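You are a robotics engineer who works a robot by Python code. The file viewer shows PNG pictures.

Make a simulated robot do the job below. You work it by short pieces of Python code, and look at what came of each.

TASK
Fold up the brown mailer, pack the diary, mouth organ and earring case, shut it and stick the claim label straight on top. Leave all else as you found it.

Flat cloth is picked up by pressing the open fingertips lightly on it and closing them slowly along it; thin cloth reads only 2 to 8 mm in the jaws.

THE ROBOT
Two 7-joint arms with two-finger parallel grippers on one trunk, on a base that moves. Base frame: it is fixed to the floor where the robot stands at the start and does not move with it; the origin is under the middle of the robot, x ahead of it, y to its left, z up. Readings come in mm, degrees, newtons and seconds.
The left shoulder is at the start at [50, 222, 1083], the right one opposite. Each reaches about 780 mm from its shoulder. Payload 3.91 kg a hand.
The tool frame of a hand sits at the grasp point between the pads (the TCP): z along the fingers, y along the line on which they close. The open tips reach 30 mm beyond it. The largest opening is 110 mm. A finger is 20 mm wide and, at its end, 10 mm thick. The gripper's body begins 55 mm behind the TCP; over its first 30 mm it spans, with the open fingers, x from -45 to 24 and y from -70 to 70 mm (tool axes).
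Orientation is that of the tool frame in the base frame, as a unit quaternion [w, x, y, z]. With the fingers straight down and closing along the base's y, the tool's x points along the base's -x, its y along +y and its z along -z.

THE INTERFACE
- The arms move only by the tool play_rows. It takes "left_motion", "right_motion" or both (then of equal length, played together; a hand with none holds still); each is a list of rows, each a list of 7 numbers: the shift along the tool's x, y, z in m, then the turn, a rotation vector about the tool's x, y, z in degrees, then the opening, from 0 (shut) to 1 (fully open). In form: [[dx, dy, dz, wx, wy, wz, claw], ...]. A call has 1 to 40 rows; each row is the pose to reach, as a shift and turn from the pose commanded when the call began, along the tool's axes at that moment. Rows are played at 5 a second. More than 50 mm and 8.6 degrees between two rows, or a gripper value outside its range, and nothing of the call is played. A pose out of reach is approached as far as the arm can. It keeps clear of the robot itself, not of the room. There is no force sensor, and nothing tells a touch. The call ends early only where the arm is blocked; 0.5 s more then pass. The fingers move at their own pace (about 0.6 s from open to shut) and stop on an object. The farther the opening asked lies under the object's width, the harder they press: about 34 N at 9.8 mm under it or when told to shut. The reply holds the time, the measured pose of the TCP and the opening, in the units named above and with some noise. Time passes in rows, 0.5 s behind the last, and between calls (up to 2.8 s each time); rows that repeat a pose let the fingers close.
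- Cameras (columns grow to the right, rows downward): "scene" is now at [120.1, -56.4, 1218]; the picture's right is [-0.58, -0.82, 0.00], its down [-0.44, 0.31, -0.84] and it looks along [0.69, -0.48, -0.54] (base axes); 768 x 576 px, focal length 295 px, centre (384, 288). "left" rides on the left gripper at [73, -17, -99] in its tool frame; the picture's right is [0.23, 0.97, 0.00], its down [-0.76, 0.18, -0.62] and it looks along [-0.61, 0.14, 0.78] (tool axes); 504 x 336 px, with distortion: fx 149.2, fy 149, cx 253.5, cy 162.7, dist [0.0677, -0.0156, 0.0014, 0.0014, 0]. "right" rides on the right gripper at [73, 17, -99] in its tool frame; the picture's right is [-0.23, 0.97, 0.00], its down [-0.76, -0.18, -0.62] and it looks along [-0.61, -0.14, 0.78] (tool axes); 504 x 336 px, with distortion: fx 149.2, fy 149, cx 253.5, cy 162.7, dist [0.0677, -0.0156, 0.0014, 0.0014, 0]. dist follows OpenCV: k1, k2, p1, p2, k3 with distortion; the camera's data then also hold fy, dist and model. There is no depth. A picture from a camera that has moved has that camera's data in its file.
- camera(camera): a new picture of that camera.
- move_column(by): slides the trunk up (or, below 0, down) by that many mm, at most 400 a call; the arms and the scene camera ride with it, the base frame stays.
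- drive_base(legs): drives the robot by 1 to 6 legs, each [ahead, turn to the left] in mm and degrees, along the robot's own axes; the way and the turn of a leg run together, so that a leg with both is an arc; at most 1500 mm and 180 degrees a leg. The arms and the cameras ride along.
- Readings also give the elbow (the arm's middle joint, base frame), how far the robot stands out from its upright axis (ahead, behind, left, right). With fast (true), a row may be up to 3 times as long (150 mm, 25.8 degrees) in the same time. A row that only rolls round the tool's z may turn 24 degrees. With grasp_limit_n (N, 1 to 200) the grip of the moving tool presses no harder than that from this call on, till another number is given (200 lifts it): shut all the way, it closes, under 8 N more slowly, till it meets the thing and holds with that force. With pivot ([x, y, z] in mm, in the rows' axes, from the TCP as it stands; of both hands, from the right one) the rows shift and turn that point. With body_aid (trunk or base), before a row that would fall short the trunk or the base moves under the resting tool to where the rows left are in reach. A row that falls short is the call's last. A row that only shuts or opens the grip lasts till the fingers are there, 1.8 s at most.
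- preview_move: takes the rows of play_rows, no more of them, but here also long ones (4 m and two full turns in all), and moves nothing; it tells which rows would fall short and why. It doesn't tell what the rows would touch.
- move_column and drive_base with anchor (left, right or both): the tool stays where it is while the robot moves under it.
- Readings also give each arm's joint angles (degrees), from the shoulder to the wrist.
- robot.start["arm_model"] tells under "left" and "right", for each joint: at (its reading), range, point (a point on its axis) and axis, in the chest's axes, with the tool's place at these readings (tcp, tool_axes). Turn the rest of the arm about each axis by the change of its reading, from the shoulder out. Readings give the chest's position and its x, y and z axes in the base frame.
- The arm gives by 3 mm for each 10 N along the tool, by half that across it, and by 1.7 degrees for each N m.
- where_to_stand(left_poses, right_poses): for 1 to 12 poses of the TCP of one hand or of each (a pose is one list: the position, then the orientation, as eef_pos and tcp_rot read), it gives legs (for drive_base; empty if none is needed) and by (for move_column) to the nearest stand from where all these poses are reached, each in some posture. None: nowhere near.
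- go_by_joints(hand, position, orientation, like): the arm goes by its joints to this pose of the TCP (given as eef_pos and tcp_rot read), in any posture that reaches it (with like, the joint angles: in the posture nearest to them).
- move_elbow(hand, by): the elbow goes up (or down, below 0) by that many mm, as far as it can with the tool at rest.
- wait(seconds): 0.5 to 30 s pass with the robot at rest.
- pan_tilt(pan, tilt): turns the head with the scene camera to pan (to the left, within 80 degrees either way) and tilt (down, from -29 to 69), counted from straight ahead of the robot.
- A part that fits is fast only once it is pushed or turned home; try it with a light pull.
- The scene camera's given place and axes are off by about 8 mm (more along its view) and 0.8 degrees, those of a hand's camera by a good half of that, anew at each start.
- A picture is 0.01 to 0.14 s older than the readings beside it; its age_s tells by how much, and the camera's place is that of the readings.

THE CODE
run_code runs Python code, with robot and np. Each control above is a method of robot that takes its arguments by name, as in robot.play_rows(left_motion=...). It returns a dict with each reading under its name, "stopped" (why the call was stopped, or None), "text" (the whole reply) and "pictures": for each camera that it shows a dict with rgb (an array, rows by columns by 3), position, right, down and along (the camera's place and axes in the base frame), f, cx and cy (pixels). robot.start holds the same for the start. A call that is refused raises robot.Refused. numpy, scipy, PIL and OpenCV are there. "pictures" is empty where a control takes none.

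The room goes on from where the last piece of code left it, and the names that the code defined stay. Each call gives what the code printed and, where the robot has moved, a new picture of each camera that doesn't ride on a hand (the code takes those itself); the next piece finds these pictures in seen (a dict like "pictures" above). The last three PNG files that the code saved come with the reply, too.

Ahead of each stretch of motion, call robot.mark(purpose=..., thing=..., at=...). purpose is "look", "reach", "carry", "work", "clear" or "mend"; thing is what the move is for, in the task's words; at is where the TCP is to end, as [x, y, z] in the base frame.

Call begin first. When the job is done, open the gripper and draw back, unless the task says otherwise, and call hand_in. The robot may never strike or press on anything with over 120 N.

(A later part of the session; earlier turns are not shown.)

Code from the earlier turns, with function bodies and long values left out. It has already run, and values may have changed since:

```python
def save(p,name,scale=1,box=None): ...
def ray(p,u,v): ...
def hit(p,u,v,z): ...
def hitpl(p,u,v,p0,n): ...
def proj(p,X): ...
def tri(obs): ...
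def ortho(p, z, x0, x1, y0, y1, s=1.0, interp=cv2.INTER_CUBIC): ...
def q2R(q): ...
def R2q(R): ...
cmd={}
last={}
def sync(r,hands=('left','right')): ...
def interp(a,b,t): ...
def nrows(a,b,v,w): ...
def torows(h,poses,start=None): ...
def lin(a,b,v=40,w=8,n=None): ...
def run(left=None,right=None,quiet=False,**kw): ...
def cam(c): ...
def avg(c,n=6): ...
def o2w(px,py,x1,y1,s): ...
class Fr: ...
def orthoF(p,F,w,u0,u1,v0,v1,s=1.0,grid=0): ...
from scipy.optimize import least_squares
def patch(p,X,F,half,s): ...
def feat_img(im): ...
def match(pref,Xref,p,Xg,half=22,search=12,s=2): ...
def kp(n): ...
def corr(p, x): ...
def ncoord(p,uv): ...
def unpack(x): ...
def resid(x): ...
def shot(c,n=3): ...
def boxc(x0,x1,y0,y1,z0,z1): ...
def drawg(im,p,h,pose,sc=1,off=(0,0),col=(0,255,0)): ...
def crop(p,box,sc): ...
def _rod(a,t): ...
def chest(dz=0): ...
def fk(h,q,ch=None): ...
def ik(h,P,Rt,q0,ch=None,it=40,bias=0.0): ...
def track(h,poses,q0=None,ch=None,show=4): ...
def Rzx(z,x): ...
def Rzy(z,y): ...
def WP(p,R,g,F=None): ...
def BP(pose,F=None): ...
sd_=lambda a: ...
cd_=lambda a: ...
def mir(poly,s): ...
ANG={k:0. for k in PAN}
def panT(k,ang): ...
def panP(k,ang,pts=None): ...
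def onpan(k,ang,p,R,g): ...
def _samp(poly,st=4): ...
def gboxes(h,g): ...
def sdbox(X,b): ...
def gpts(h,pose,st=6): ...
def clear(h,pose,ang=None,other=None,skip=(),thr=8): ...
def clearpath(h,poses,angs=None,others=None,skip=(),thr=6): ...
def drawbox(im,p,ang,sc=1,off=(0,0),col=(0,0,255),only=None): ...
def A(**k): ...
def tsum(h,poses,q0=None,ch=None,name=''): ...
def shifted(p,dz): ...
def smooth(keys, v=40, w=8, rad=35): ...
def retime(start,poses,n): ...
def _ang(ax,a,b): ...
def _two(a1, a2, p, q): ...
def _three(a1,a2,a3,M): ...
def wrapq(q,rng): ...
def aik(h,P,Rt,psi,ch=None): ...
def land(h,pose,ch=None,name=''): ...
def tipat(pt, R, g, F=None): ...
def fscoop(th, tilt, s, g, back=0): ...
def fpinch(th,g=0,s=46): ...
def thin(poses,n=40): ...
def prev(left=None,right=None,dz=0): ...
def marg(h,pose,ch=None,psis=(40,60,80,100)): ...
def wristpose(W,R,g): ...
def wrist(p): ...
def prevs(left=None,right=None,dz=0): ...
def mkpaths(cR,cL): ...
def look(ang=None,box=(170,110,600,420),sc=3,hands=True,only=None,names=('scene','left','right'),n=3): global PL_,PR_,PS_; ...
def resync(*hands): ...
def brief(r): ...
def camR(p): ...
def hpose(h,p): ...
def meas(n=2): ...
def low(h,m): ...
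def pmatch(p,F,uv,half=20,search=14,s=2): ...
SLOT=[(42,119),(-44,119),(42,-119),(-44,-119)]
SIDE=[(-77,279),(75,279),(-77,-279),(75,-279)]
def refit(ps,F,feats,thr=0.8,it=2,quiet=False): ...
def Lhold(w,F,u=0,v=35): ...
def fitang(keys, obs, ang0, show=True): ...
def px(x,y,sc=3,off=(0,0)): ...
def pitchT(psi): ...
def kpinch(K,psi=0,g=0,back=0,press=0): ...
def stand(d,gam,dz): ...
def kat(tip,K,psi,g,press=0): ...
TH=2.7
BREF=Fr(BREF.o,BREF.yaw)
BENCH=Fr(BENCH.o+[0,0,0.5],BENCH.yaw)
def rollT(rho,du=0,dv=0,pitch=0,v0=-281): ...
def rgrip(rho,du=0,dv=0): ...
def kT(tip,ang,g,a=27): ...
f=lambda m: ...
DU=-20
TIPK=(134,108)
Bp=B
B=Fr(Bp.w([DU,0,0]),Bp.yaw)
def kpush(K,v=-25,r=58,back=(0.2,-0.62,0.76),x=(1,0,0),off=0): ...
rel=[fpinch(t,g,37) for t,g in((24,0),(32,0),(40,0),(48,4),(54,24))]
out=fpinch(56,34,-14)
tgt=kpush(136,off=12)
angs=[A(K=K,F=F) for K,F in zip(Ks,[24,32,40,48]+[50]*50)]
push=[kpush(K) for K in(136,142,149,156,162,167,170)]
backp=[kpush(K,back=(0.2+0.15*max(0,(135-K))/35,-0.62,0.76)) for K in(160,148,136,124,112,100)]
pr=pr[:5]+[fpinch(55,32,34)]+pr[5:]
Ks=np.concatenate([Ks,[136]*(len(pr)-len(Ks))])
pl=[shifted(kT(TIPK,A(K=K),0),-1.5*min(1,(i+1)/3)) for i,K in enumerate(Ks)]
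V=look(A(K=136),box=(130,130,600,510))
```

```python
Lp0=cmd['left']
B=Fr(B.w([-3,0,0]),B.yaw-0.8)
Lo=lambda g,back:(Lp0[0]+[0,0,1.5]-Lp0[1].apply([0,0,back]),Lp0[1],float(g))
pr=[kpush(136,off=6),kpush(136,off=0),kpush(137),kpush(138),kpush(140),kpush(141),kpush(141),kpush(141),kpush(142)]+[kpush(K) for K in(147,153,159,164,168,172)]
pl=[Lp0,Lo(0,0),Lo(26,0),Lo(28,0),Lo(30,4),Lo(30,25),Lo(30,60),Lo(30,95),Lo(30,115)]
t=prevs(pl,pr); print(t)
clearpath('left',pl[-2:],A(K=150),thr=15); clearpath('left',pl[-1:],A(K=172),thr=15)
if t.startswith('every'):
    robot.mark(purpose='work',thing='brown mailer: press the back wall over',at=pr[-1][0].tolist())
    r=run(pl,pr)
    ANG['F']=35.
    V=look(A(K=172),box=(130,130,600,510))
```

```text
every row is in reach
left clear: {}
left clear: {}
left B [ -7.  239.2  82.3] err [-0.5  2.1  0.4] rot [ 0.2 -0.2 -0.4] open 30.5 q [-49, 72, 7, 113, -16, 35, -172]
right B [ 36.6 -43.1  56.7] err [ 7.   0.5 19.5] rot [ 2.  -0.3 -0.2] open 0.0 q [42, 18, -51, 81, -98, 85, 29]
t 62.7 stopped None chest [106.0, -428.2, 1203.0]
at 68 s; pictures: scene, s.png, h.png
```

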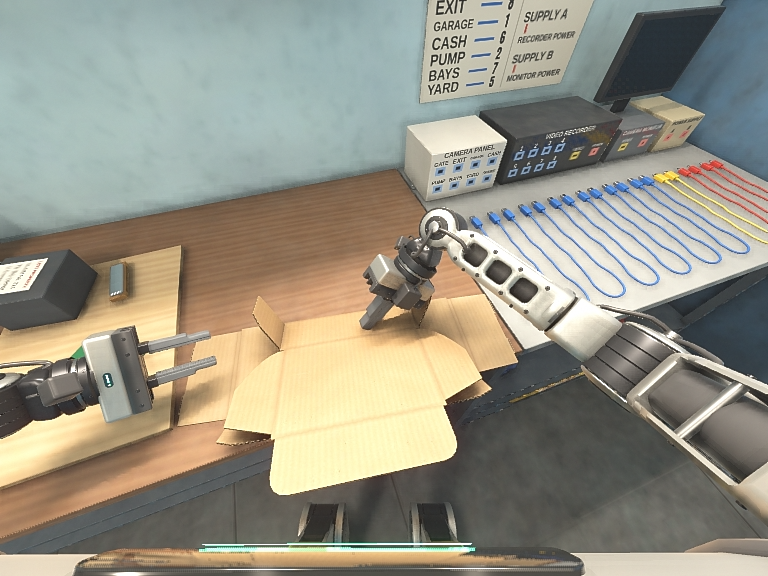

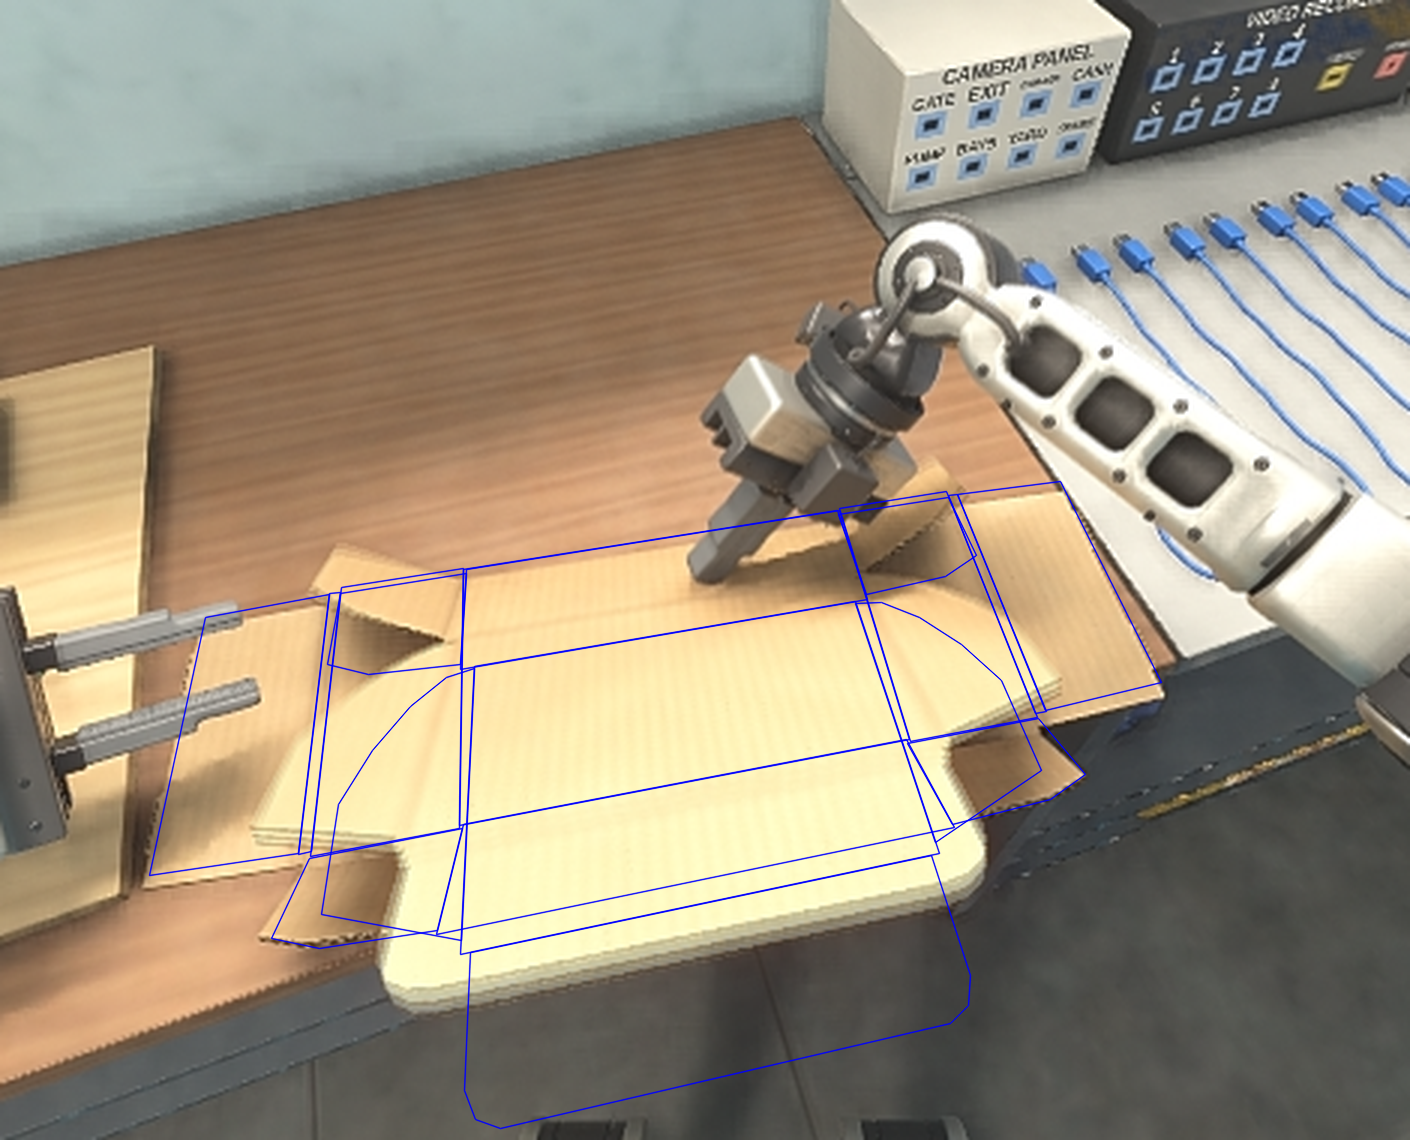

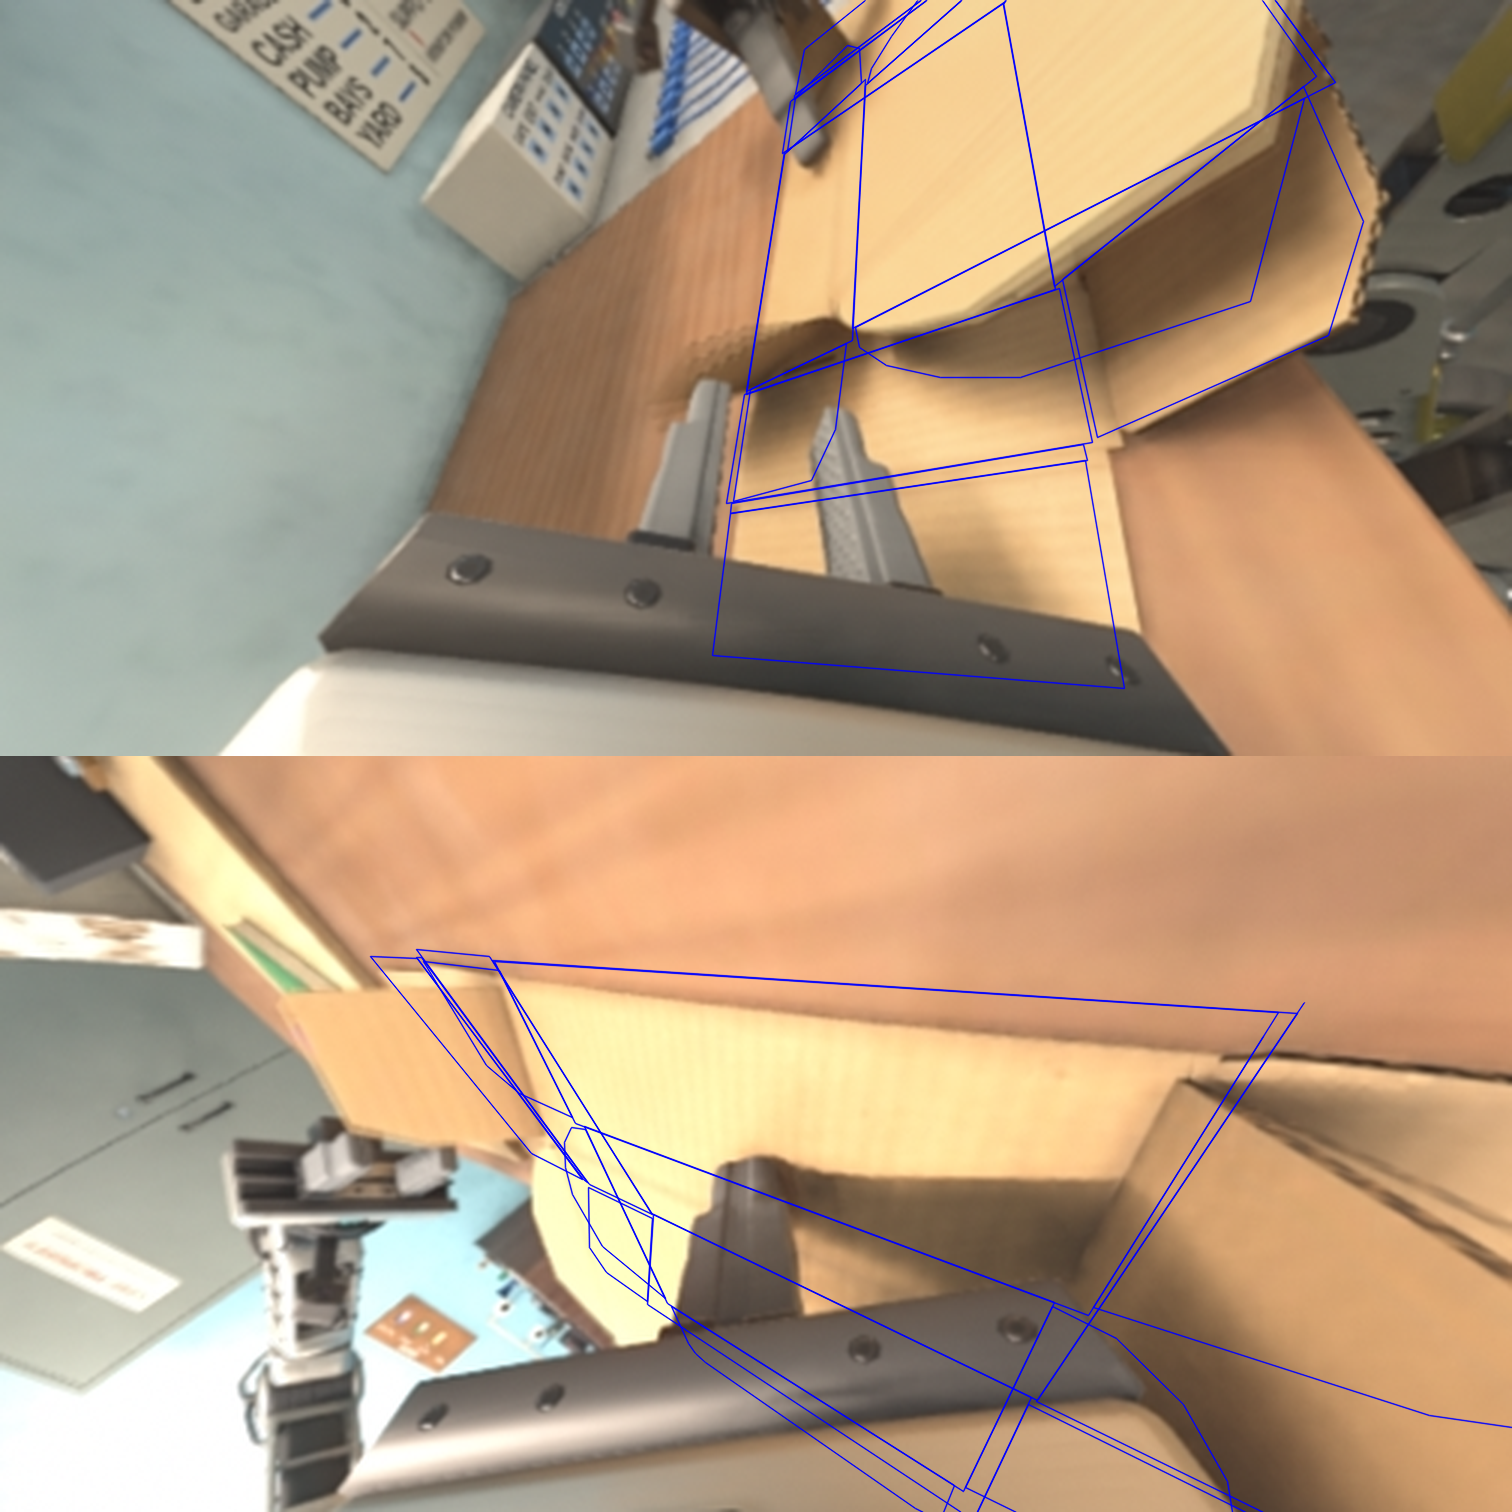

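```python
B=Fr(B.w([-6,0,0]),B.yaw-0.3)
backp=[kpush(K,back=(0.2+0.15*max(0,(135-K))/35,-0.62,0.76)) for K in(160,150,141,132,123,114,106,99)]
robot.mark(purpose='mend',thing='brown mailer: ease the back wall up',at=backp[-1][0].tolist())
r=run(right=backp)
V=look(A(K=99),box=(130,60,600,480))
```

```text
left B [ -0.9 238.   81.1] err [ 0.9  0.9 -0.8] rot [ 0.2  0.  -0.5] open 30.5 q [-49, 72, 7, 113, -16, 35, -171]
right B [ 93.4 -42.2  79.7] err [1.2 0.7 0.1] rot [ 0.1 -0.1  0.2] open 0.0 q [55, 7, -53, 56, -93, 95, 21]
t 69.8 stopped None chest [108.1, -428.9, 1203.3]
at 70 s; pictures: scene, s.png, h.png
```

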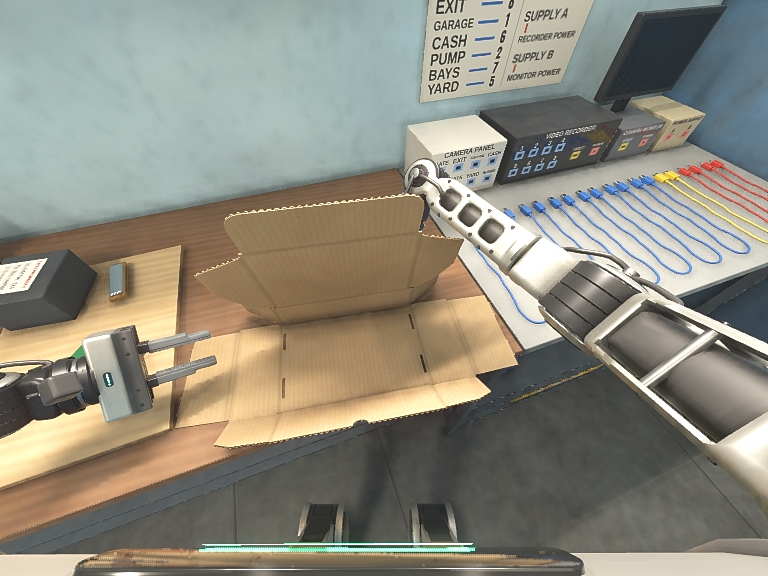

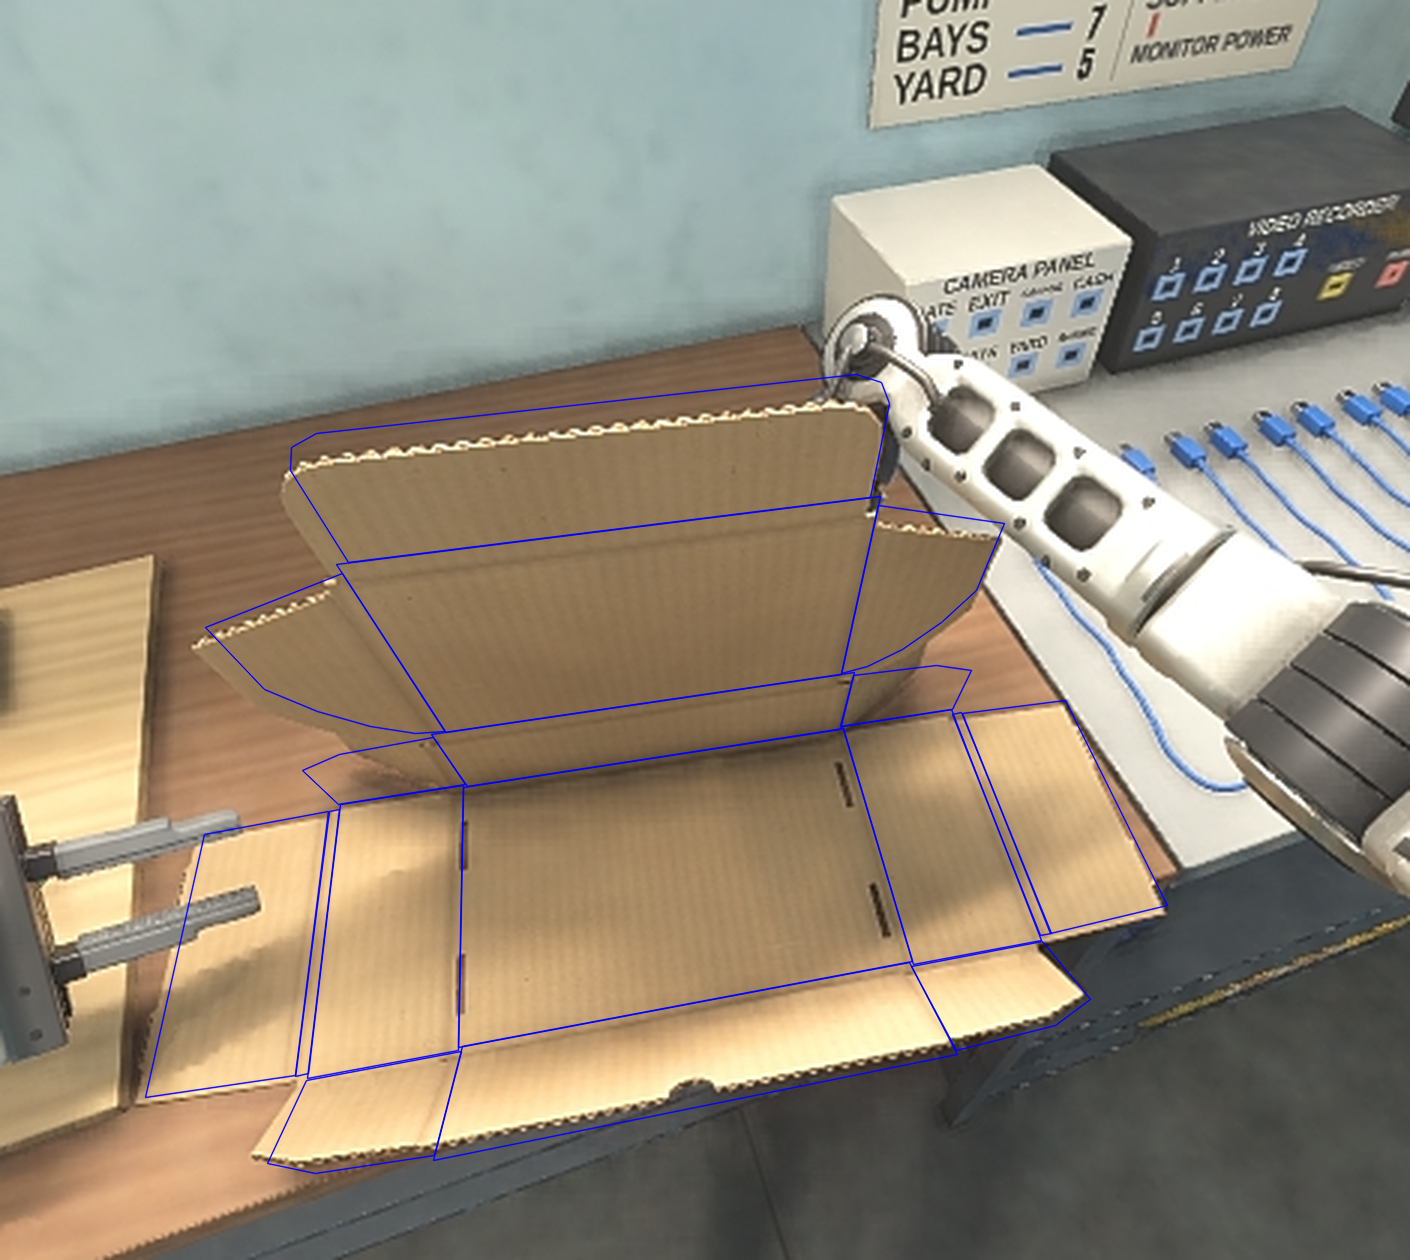

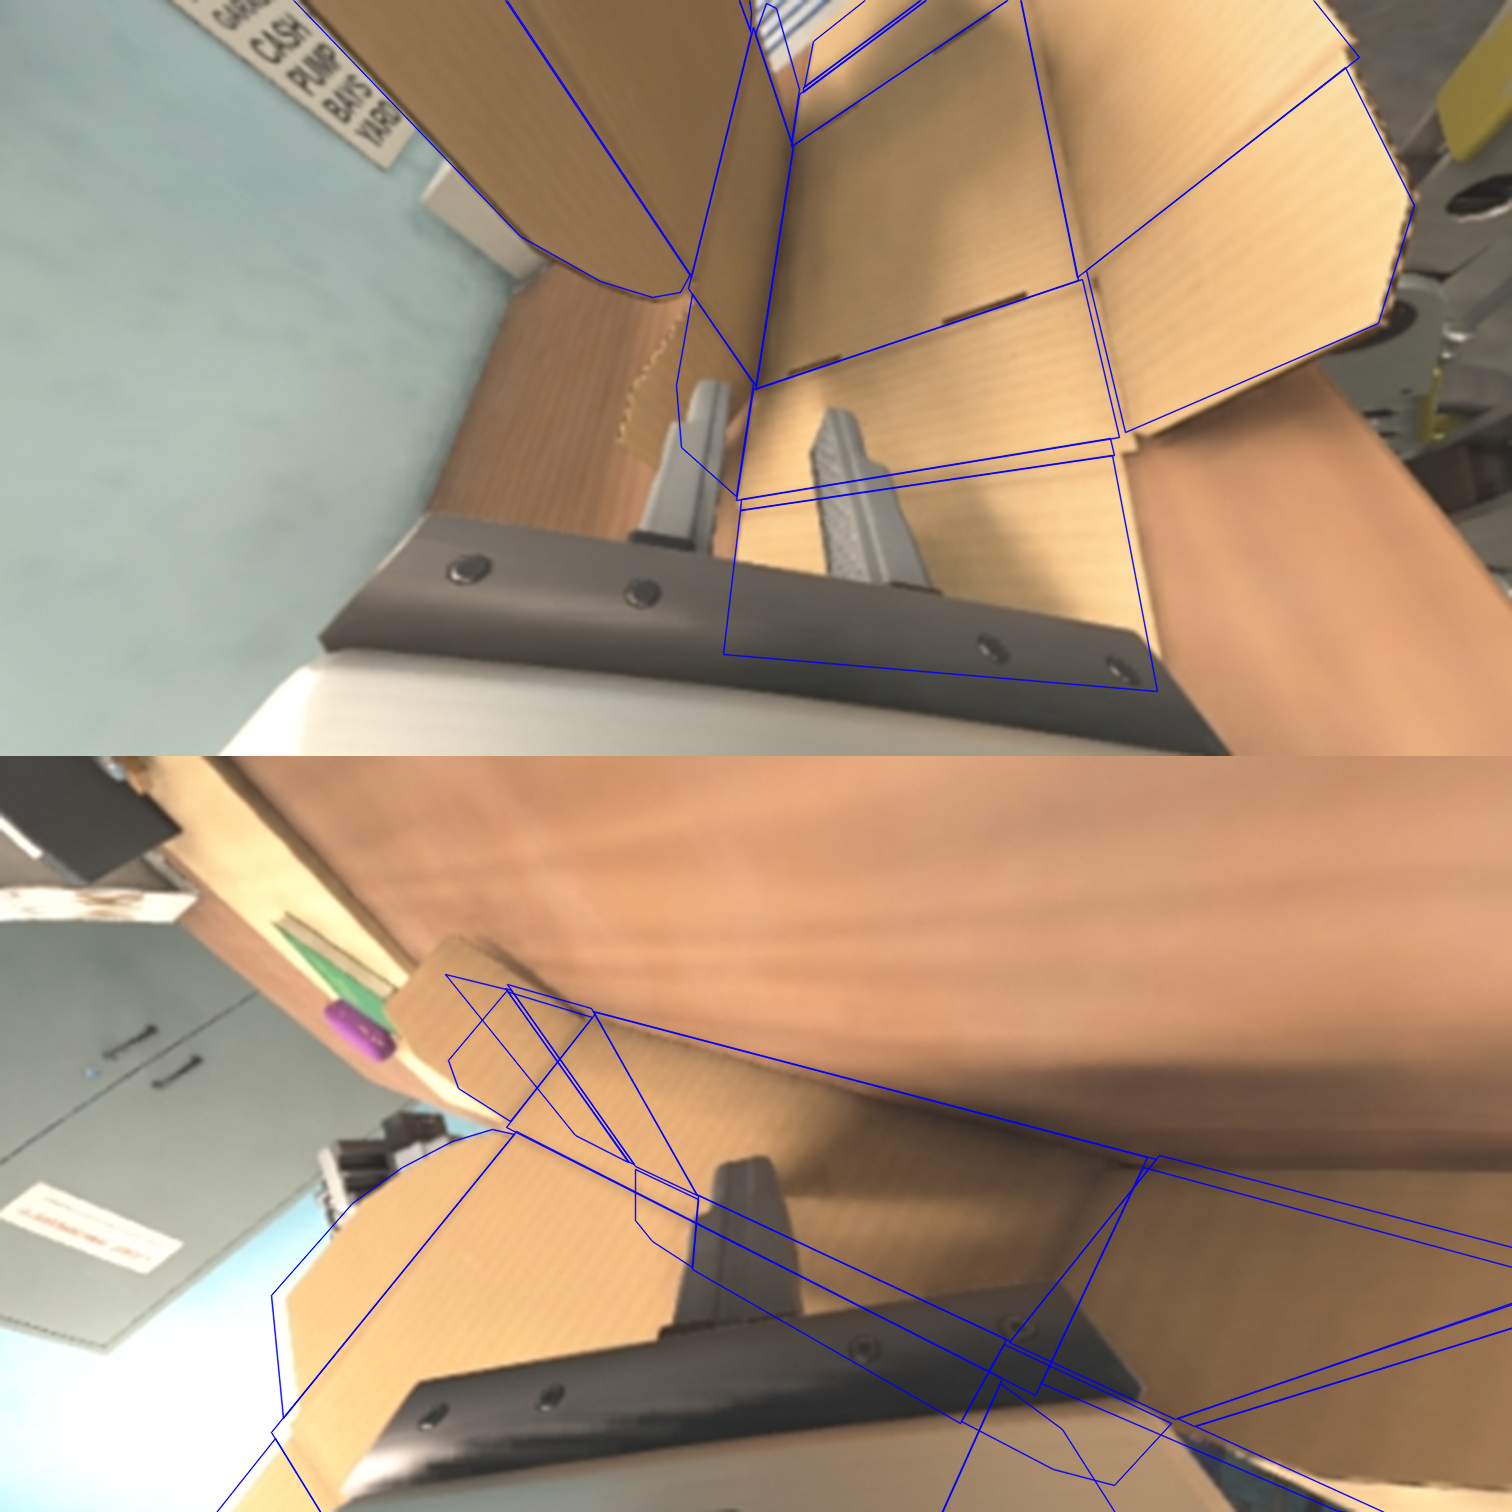

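```python
c=cmd['right']; tgt=(c[0]+B.R.apply([34,-12,22.]),c[1],0.)
print(prevs(right=lin(c,tgt,n=3)))
robot.mark(purpose='clear',thing='brown mailer: back wall',at=tgt[0].tolist())
r=run(right=lin(c,tgt,n=3))
V=look(names=('scene',))
B=refit([V['scene']],B,SLOT+SIDE,thr=0.7)
V=look(A(K=90,KL=-35,KR=-35,F=39),box=(130,60,600,480))
```

```text
every row is in reach
left B [ -0.9 238.   81.1] err [ 0.8  0.9 -0.8] rot [ 0.  -0.  -0.4] open 30.5 q [-49, 72, 7, 113, -16, 35, -171]
right B [128.1 -53.  101. ] err [ 1.9  1.8 -0.6] rot [ 0.1 -0.2  0.3] open 0.0 q [62, 2, -52, 40, -92, 97, 14]
t 70.9 stopped None chest [108.0, -428.9, 1203.2]
fit n 6 res 9.2 2.7 vs ref [-28.7   0.8   1.2] 2.69
at 71 s; pictures: scene, s.png, h.png
```

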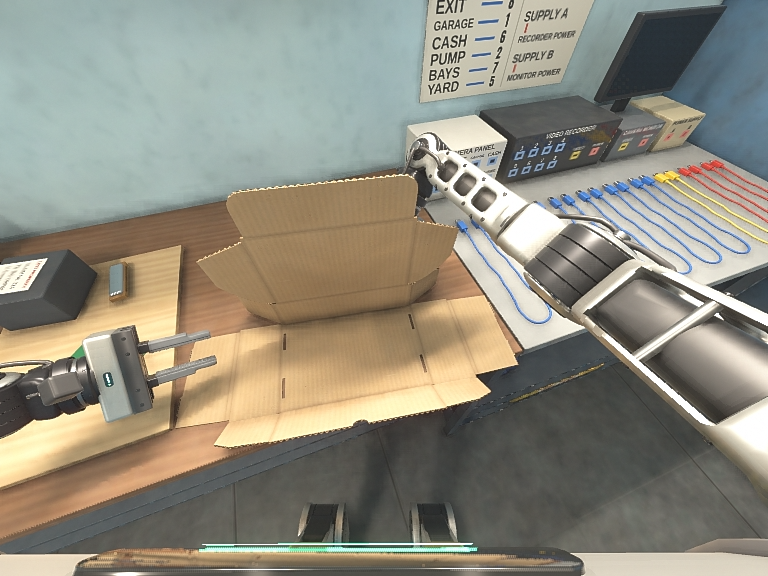

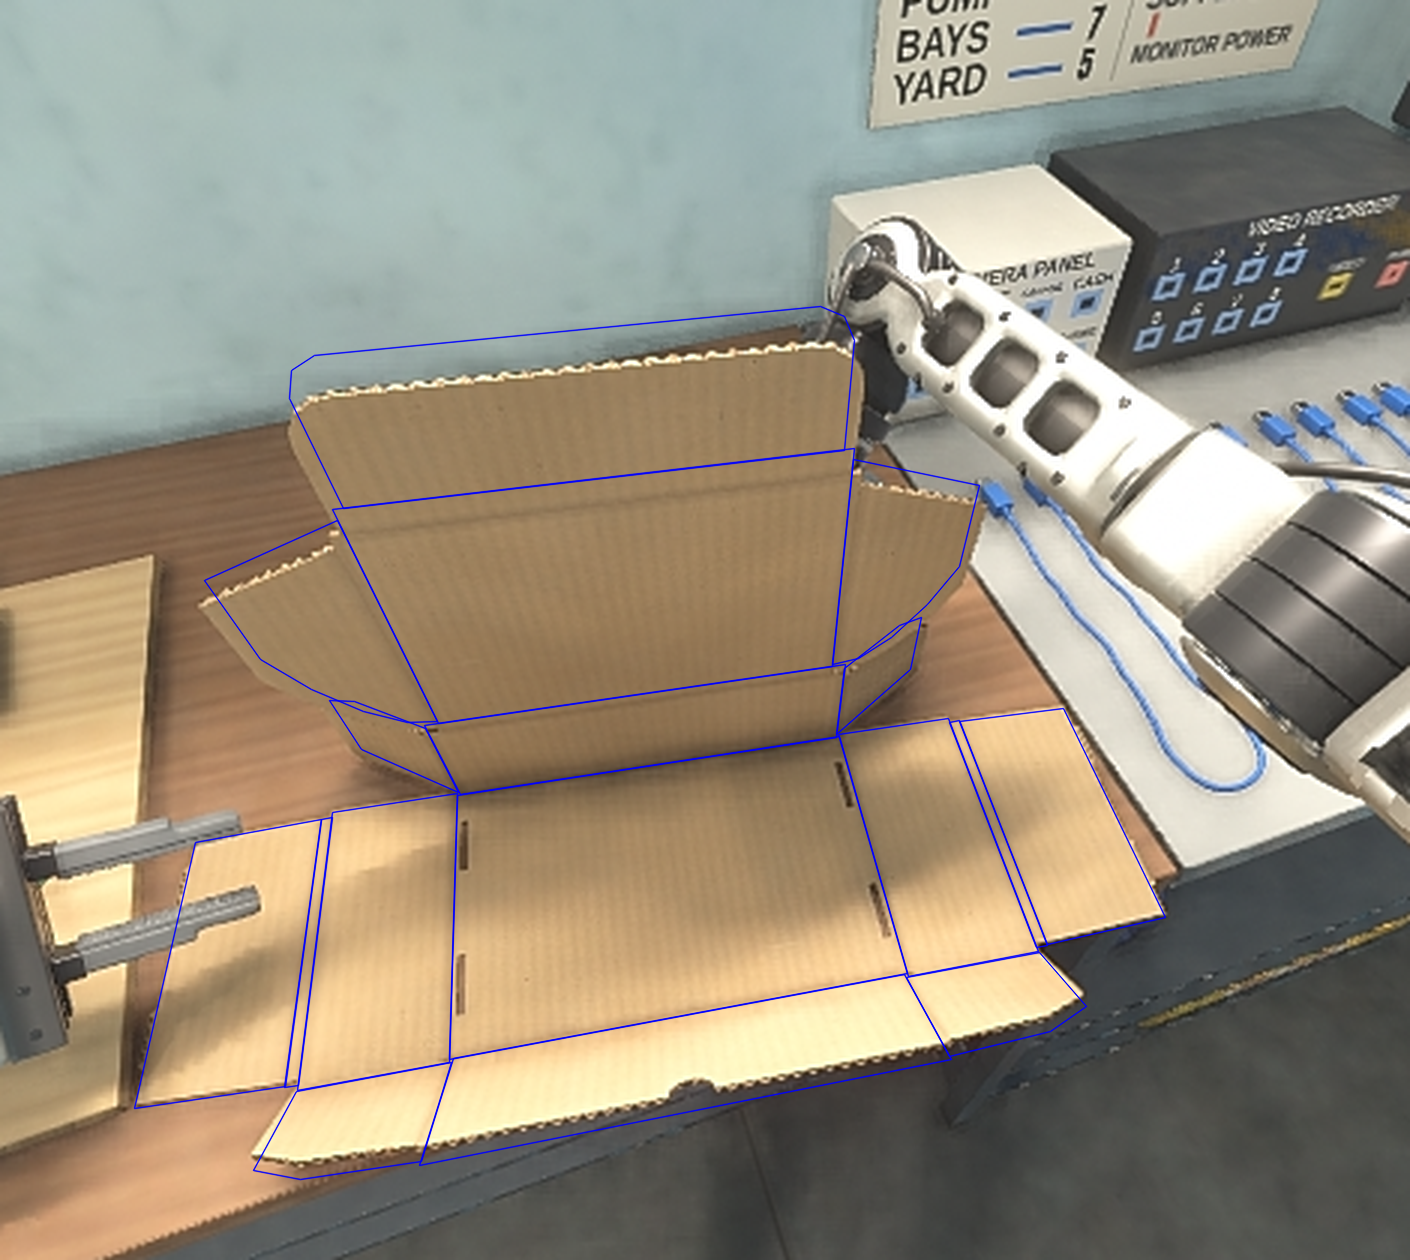

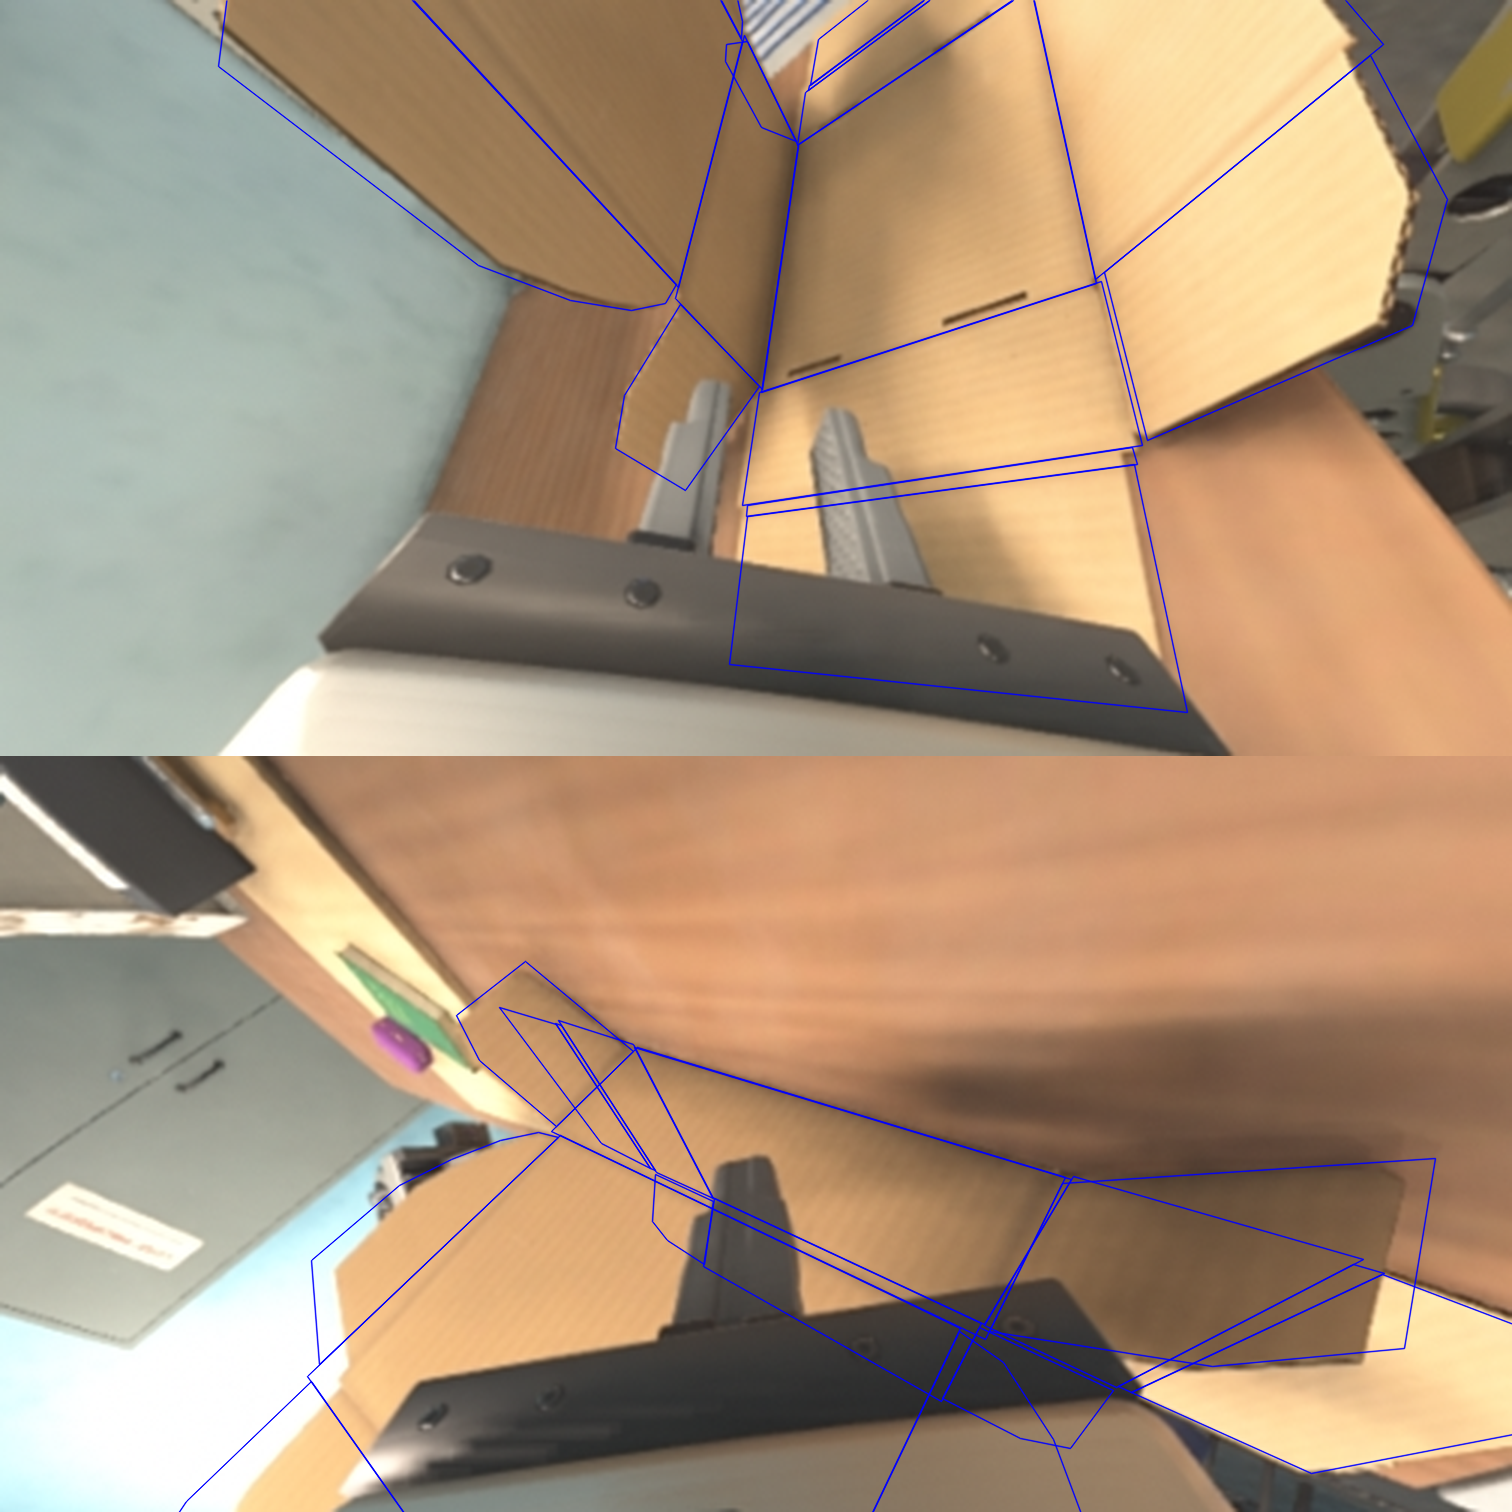

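```python
def fit(keys,obs,ang0=None,pose=True,commit=True):
    global B
    ang0=dict(ang0 or ANG); B1=B
    def st(x):
        F=Fr(B1.w([x[0],x[1],0]),B1.yaw+x[2]); ang=dict(ang0); ang.update(dict(zip(keys,x[3:]))); return F,ang
    def f(x):
        F,ang=st(x); r=[]
        for o in obs:
            p,(u,v),k,a=o[:4]; o_,d=ray(p,u,v); Pa=F.w(panP(k,ang,[a])[0])
            if len(o)==4: e=np.cross(Pa-o_,d); r+=[e@p['right'],e@p['down']]
            else:
                Pb=F.w(panP(k,ang,[o[4]])[0]); n=np.cross(Pb-Pa,d); r.append((Pa-o_)@n/np.linalg.norm(n))
        return np.concatenate([r,x[:3]*(0.02 if pose else 100),0.005*(x[3:]-[ang0[k] for k in keys])])
    s=least_squares(f,[0,0,0]+[ang0[k] for k in keys],loss='soft_l1'); F,ang=st(s.x)
    print('move',s.x[:3].round(1),{k:round(float(ang[k]),1) for k in keys},'res',s.fun[:-len(s.x)].round(1))
    if commit:
        B=F; ANG.update({k:float(ang[k]) for k in keys})
    return ang
def slot(u,v): return (u,v,TH/2)
S=V['scene']; sp=lambda x,y:px(x,y,3,(130,60))
ANG.update(K=93,KL=-32,KR=-32,F=44)
fit(['F','K','KL','KR'],[(S,sp(464,846),'base',slot(42,119)),(S,sp(461,984),'base',slot(-44,119)),(S,sp(844,785),'base',slot(42,-119)),(S,sp(880,910),'base',slot(-44,-119)),
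 (S,sp(137,1103),'IL',(-77.5,280.5)),(S,sp(1165,914),'IR',(-77.5,-280.5)),(S,sp(1064,708),'IR',(75,-280.5)),(S,sp(252,1156),'FL',(-139,200)),(S,sp(1083,994),'FR',(-139,-200)),
 (S,sp(200,604),'DL',(283,180.5)),(S,sp(985,508),'DR',(283,-180.5)),
 (V['left'],px(815,365),'base',slot(42,119)),(V['left'],px(985,308),'base',slot(-44,119)),(V['left'],px(1388,318),'FL',(-139,200)),(V['left'],px(1410,195),'FL',(-151.5,175)),
 (V['right'],px(1403,425),'KR',(83.5,-200)),(V['right'],px(1362,604),'KR',(137,-200)),(V['right'],px(522,215),'KL',(83.5,200)),(V['right'],px(460,262),'KL',(137,200))])
print(BREF.l(B.o),B.yaw-BREF.yaw,[BENCH.l(B.w([-82,v,0]))[0].round(1) for v in(-280,-124,0,124,280)])
c,C=chest(); print('shoulders',B.l(c+C@[50,222,0]),B.l(c+C@[50,-222,0]))
```

```text
move [ 0.4  0.2 -0.1] {'F': 45.6, 'K': 94.2, 'KL': -32.1, 'KR': -33.8} res [-0.6  0.3 -0.2  0.5 -0.4 -0.3 -0.1  0.2  1.4  1.3  1.6  0.2  0.   0.6 -0.2  1.2  0.2 -0.7  0.2  0.6 -0.9 -1.7  0.2 -0.3  0.  -0.   0.2  0.4 -0.6 -0.7 -1.
 -4.   1.3 -2.6 -1.3 -0.3  4.7  0.3]
[-28.36   0.94   1.2 ] 2.594037303881695 [np.float64(-23.1), np.float64(0.8), np.float64(19.8), np.float64(38.7), np.float64(62.6)]
shoulders [-263.63  231.31  381.  ] [-346.25 -204.93  381.  ]
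at 71 s; pictures: none, as the robot has not moved
```

```python
Vold=V
r=robot.wait(seconds=10); last.update({k:v for k,v in r.items() if k not in('pictures','text')})
V=look(A(),box=(130,60,600,480))
```

```text
at 81 s; pictures: scene, s.png, h.png
```

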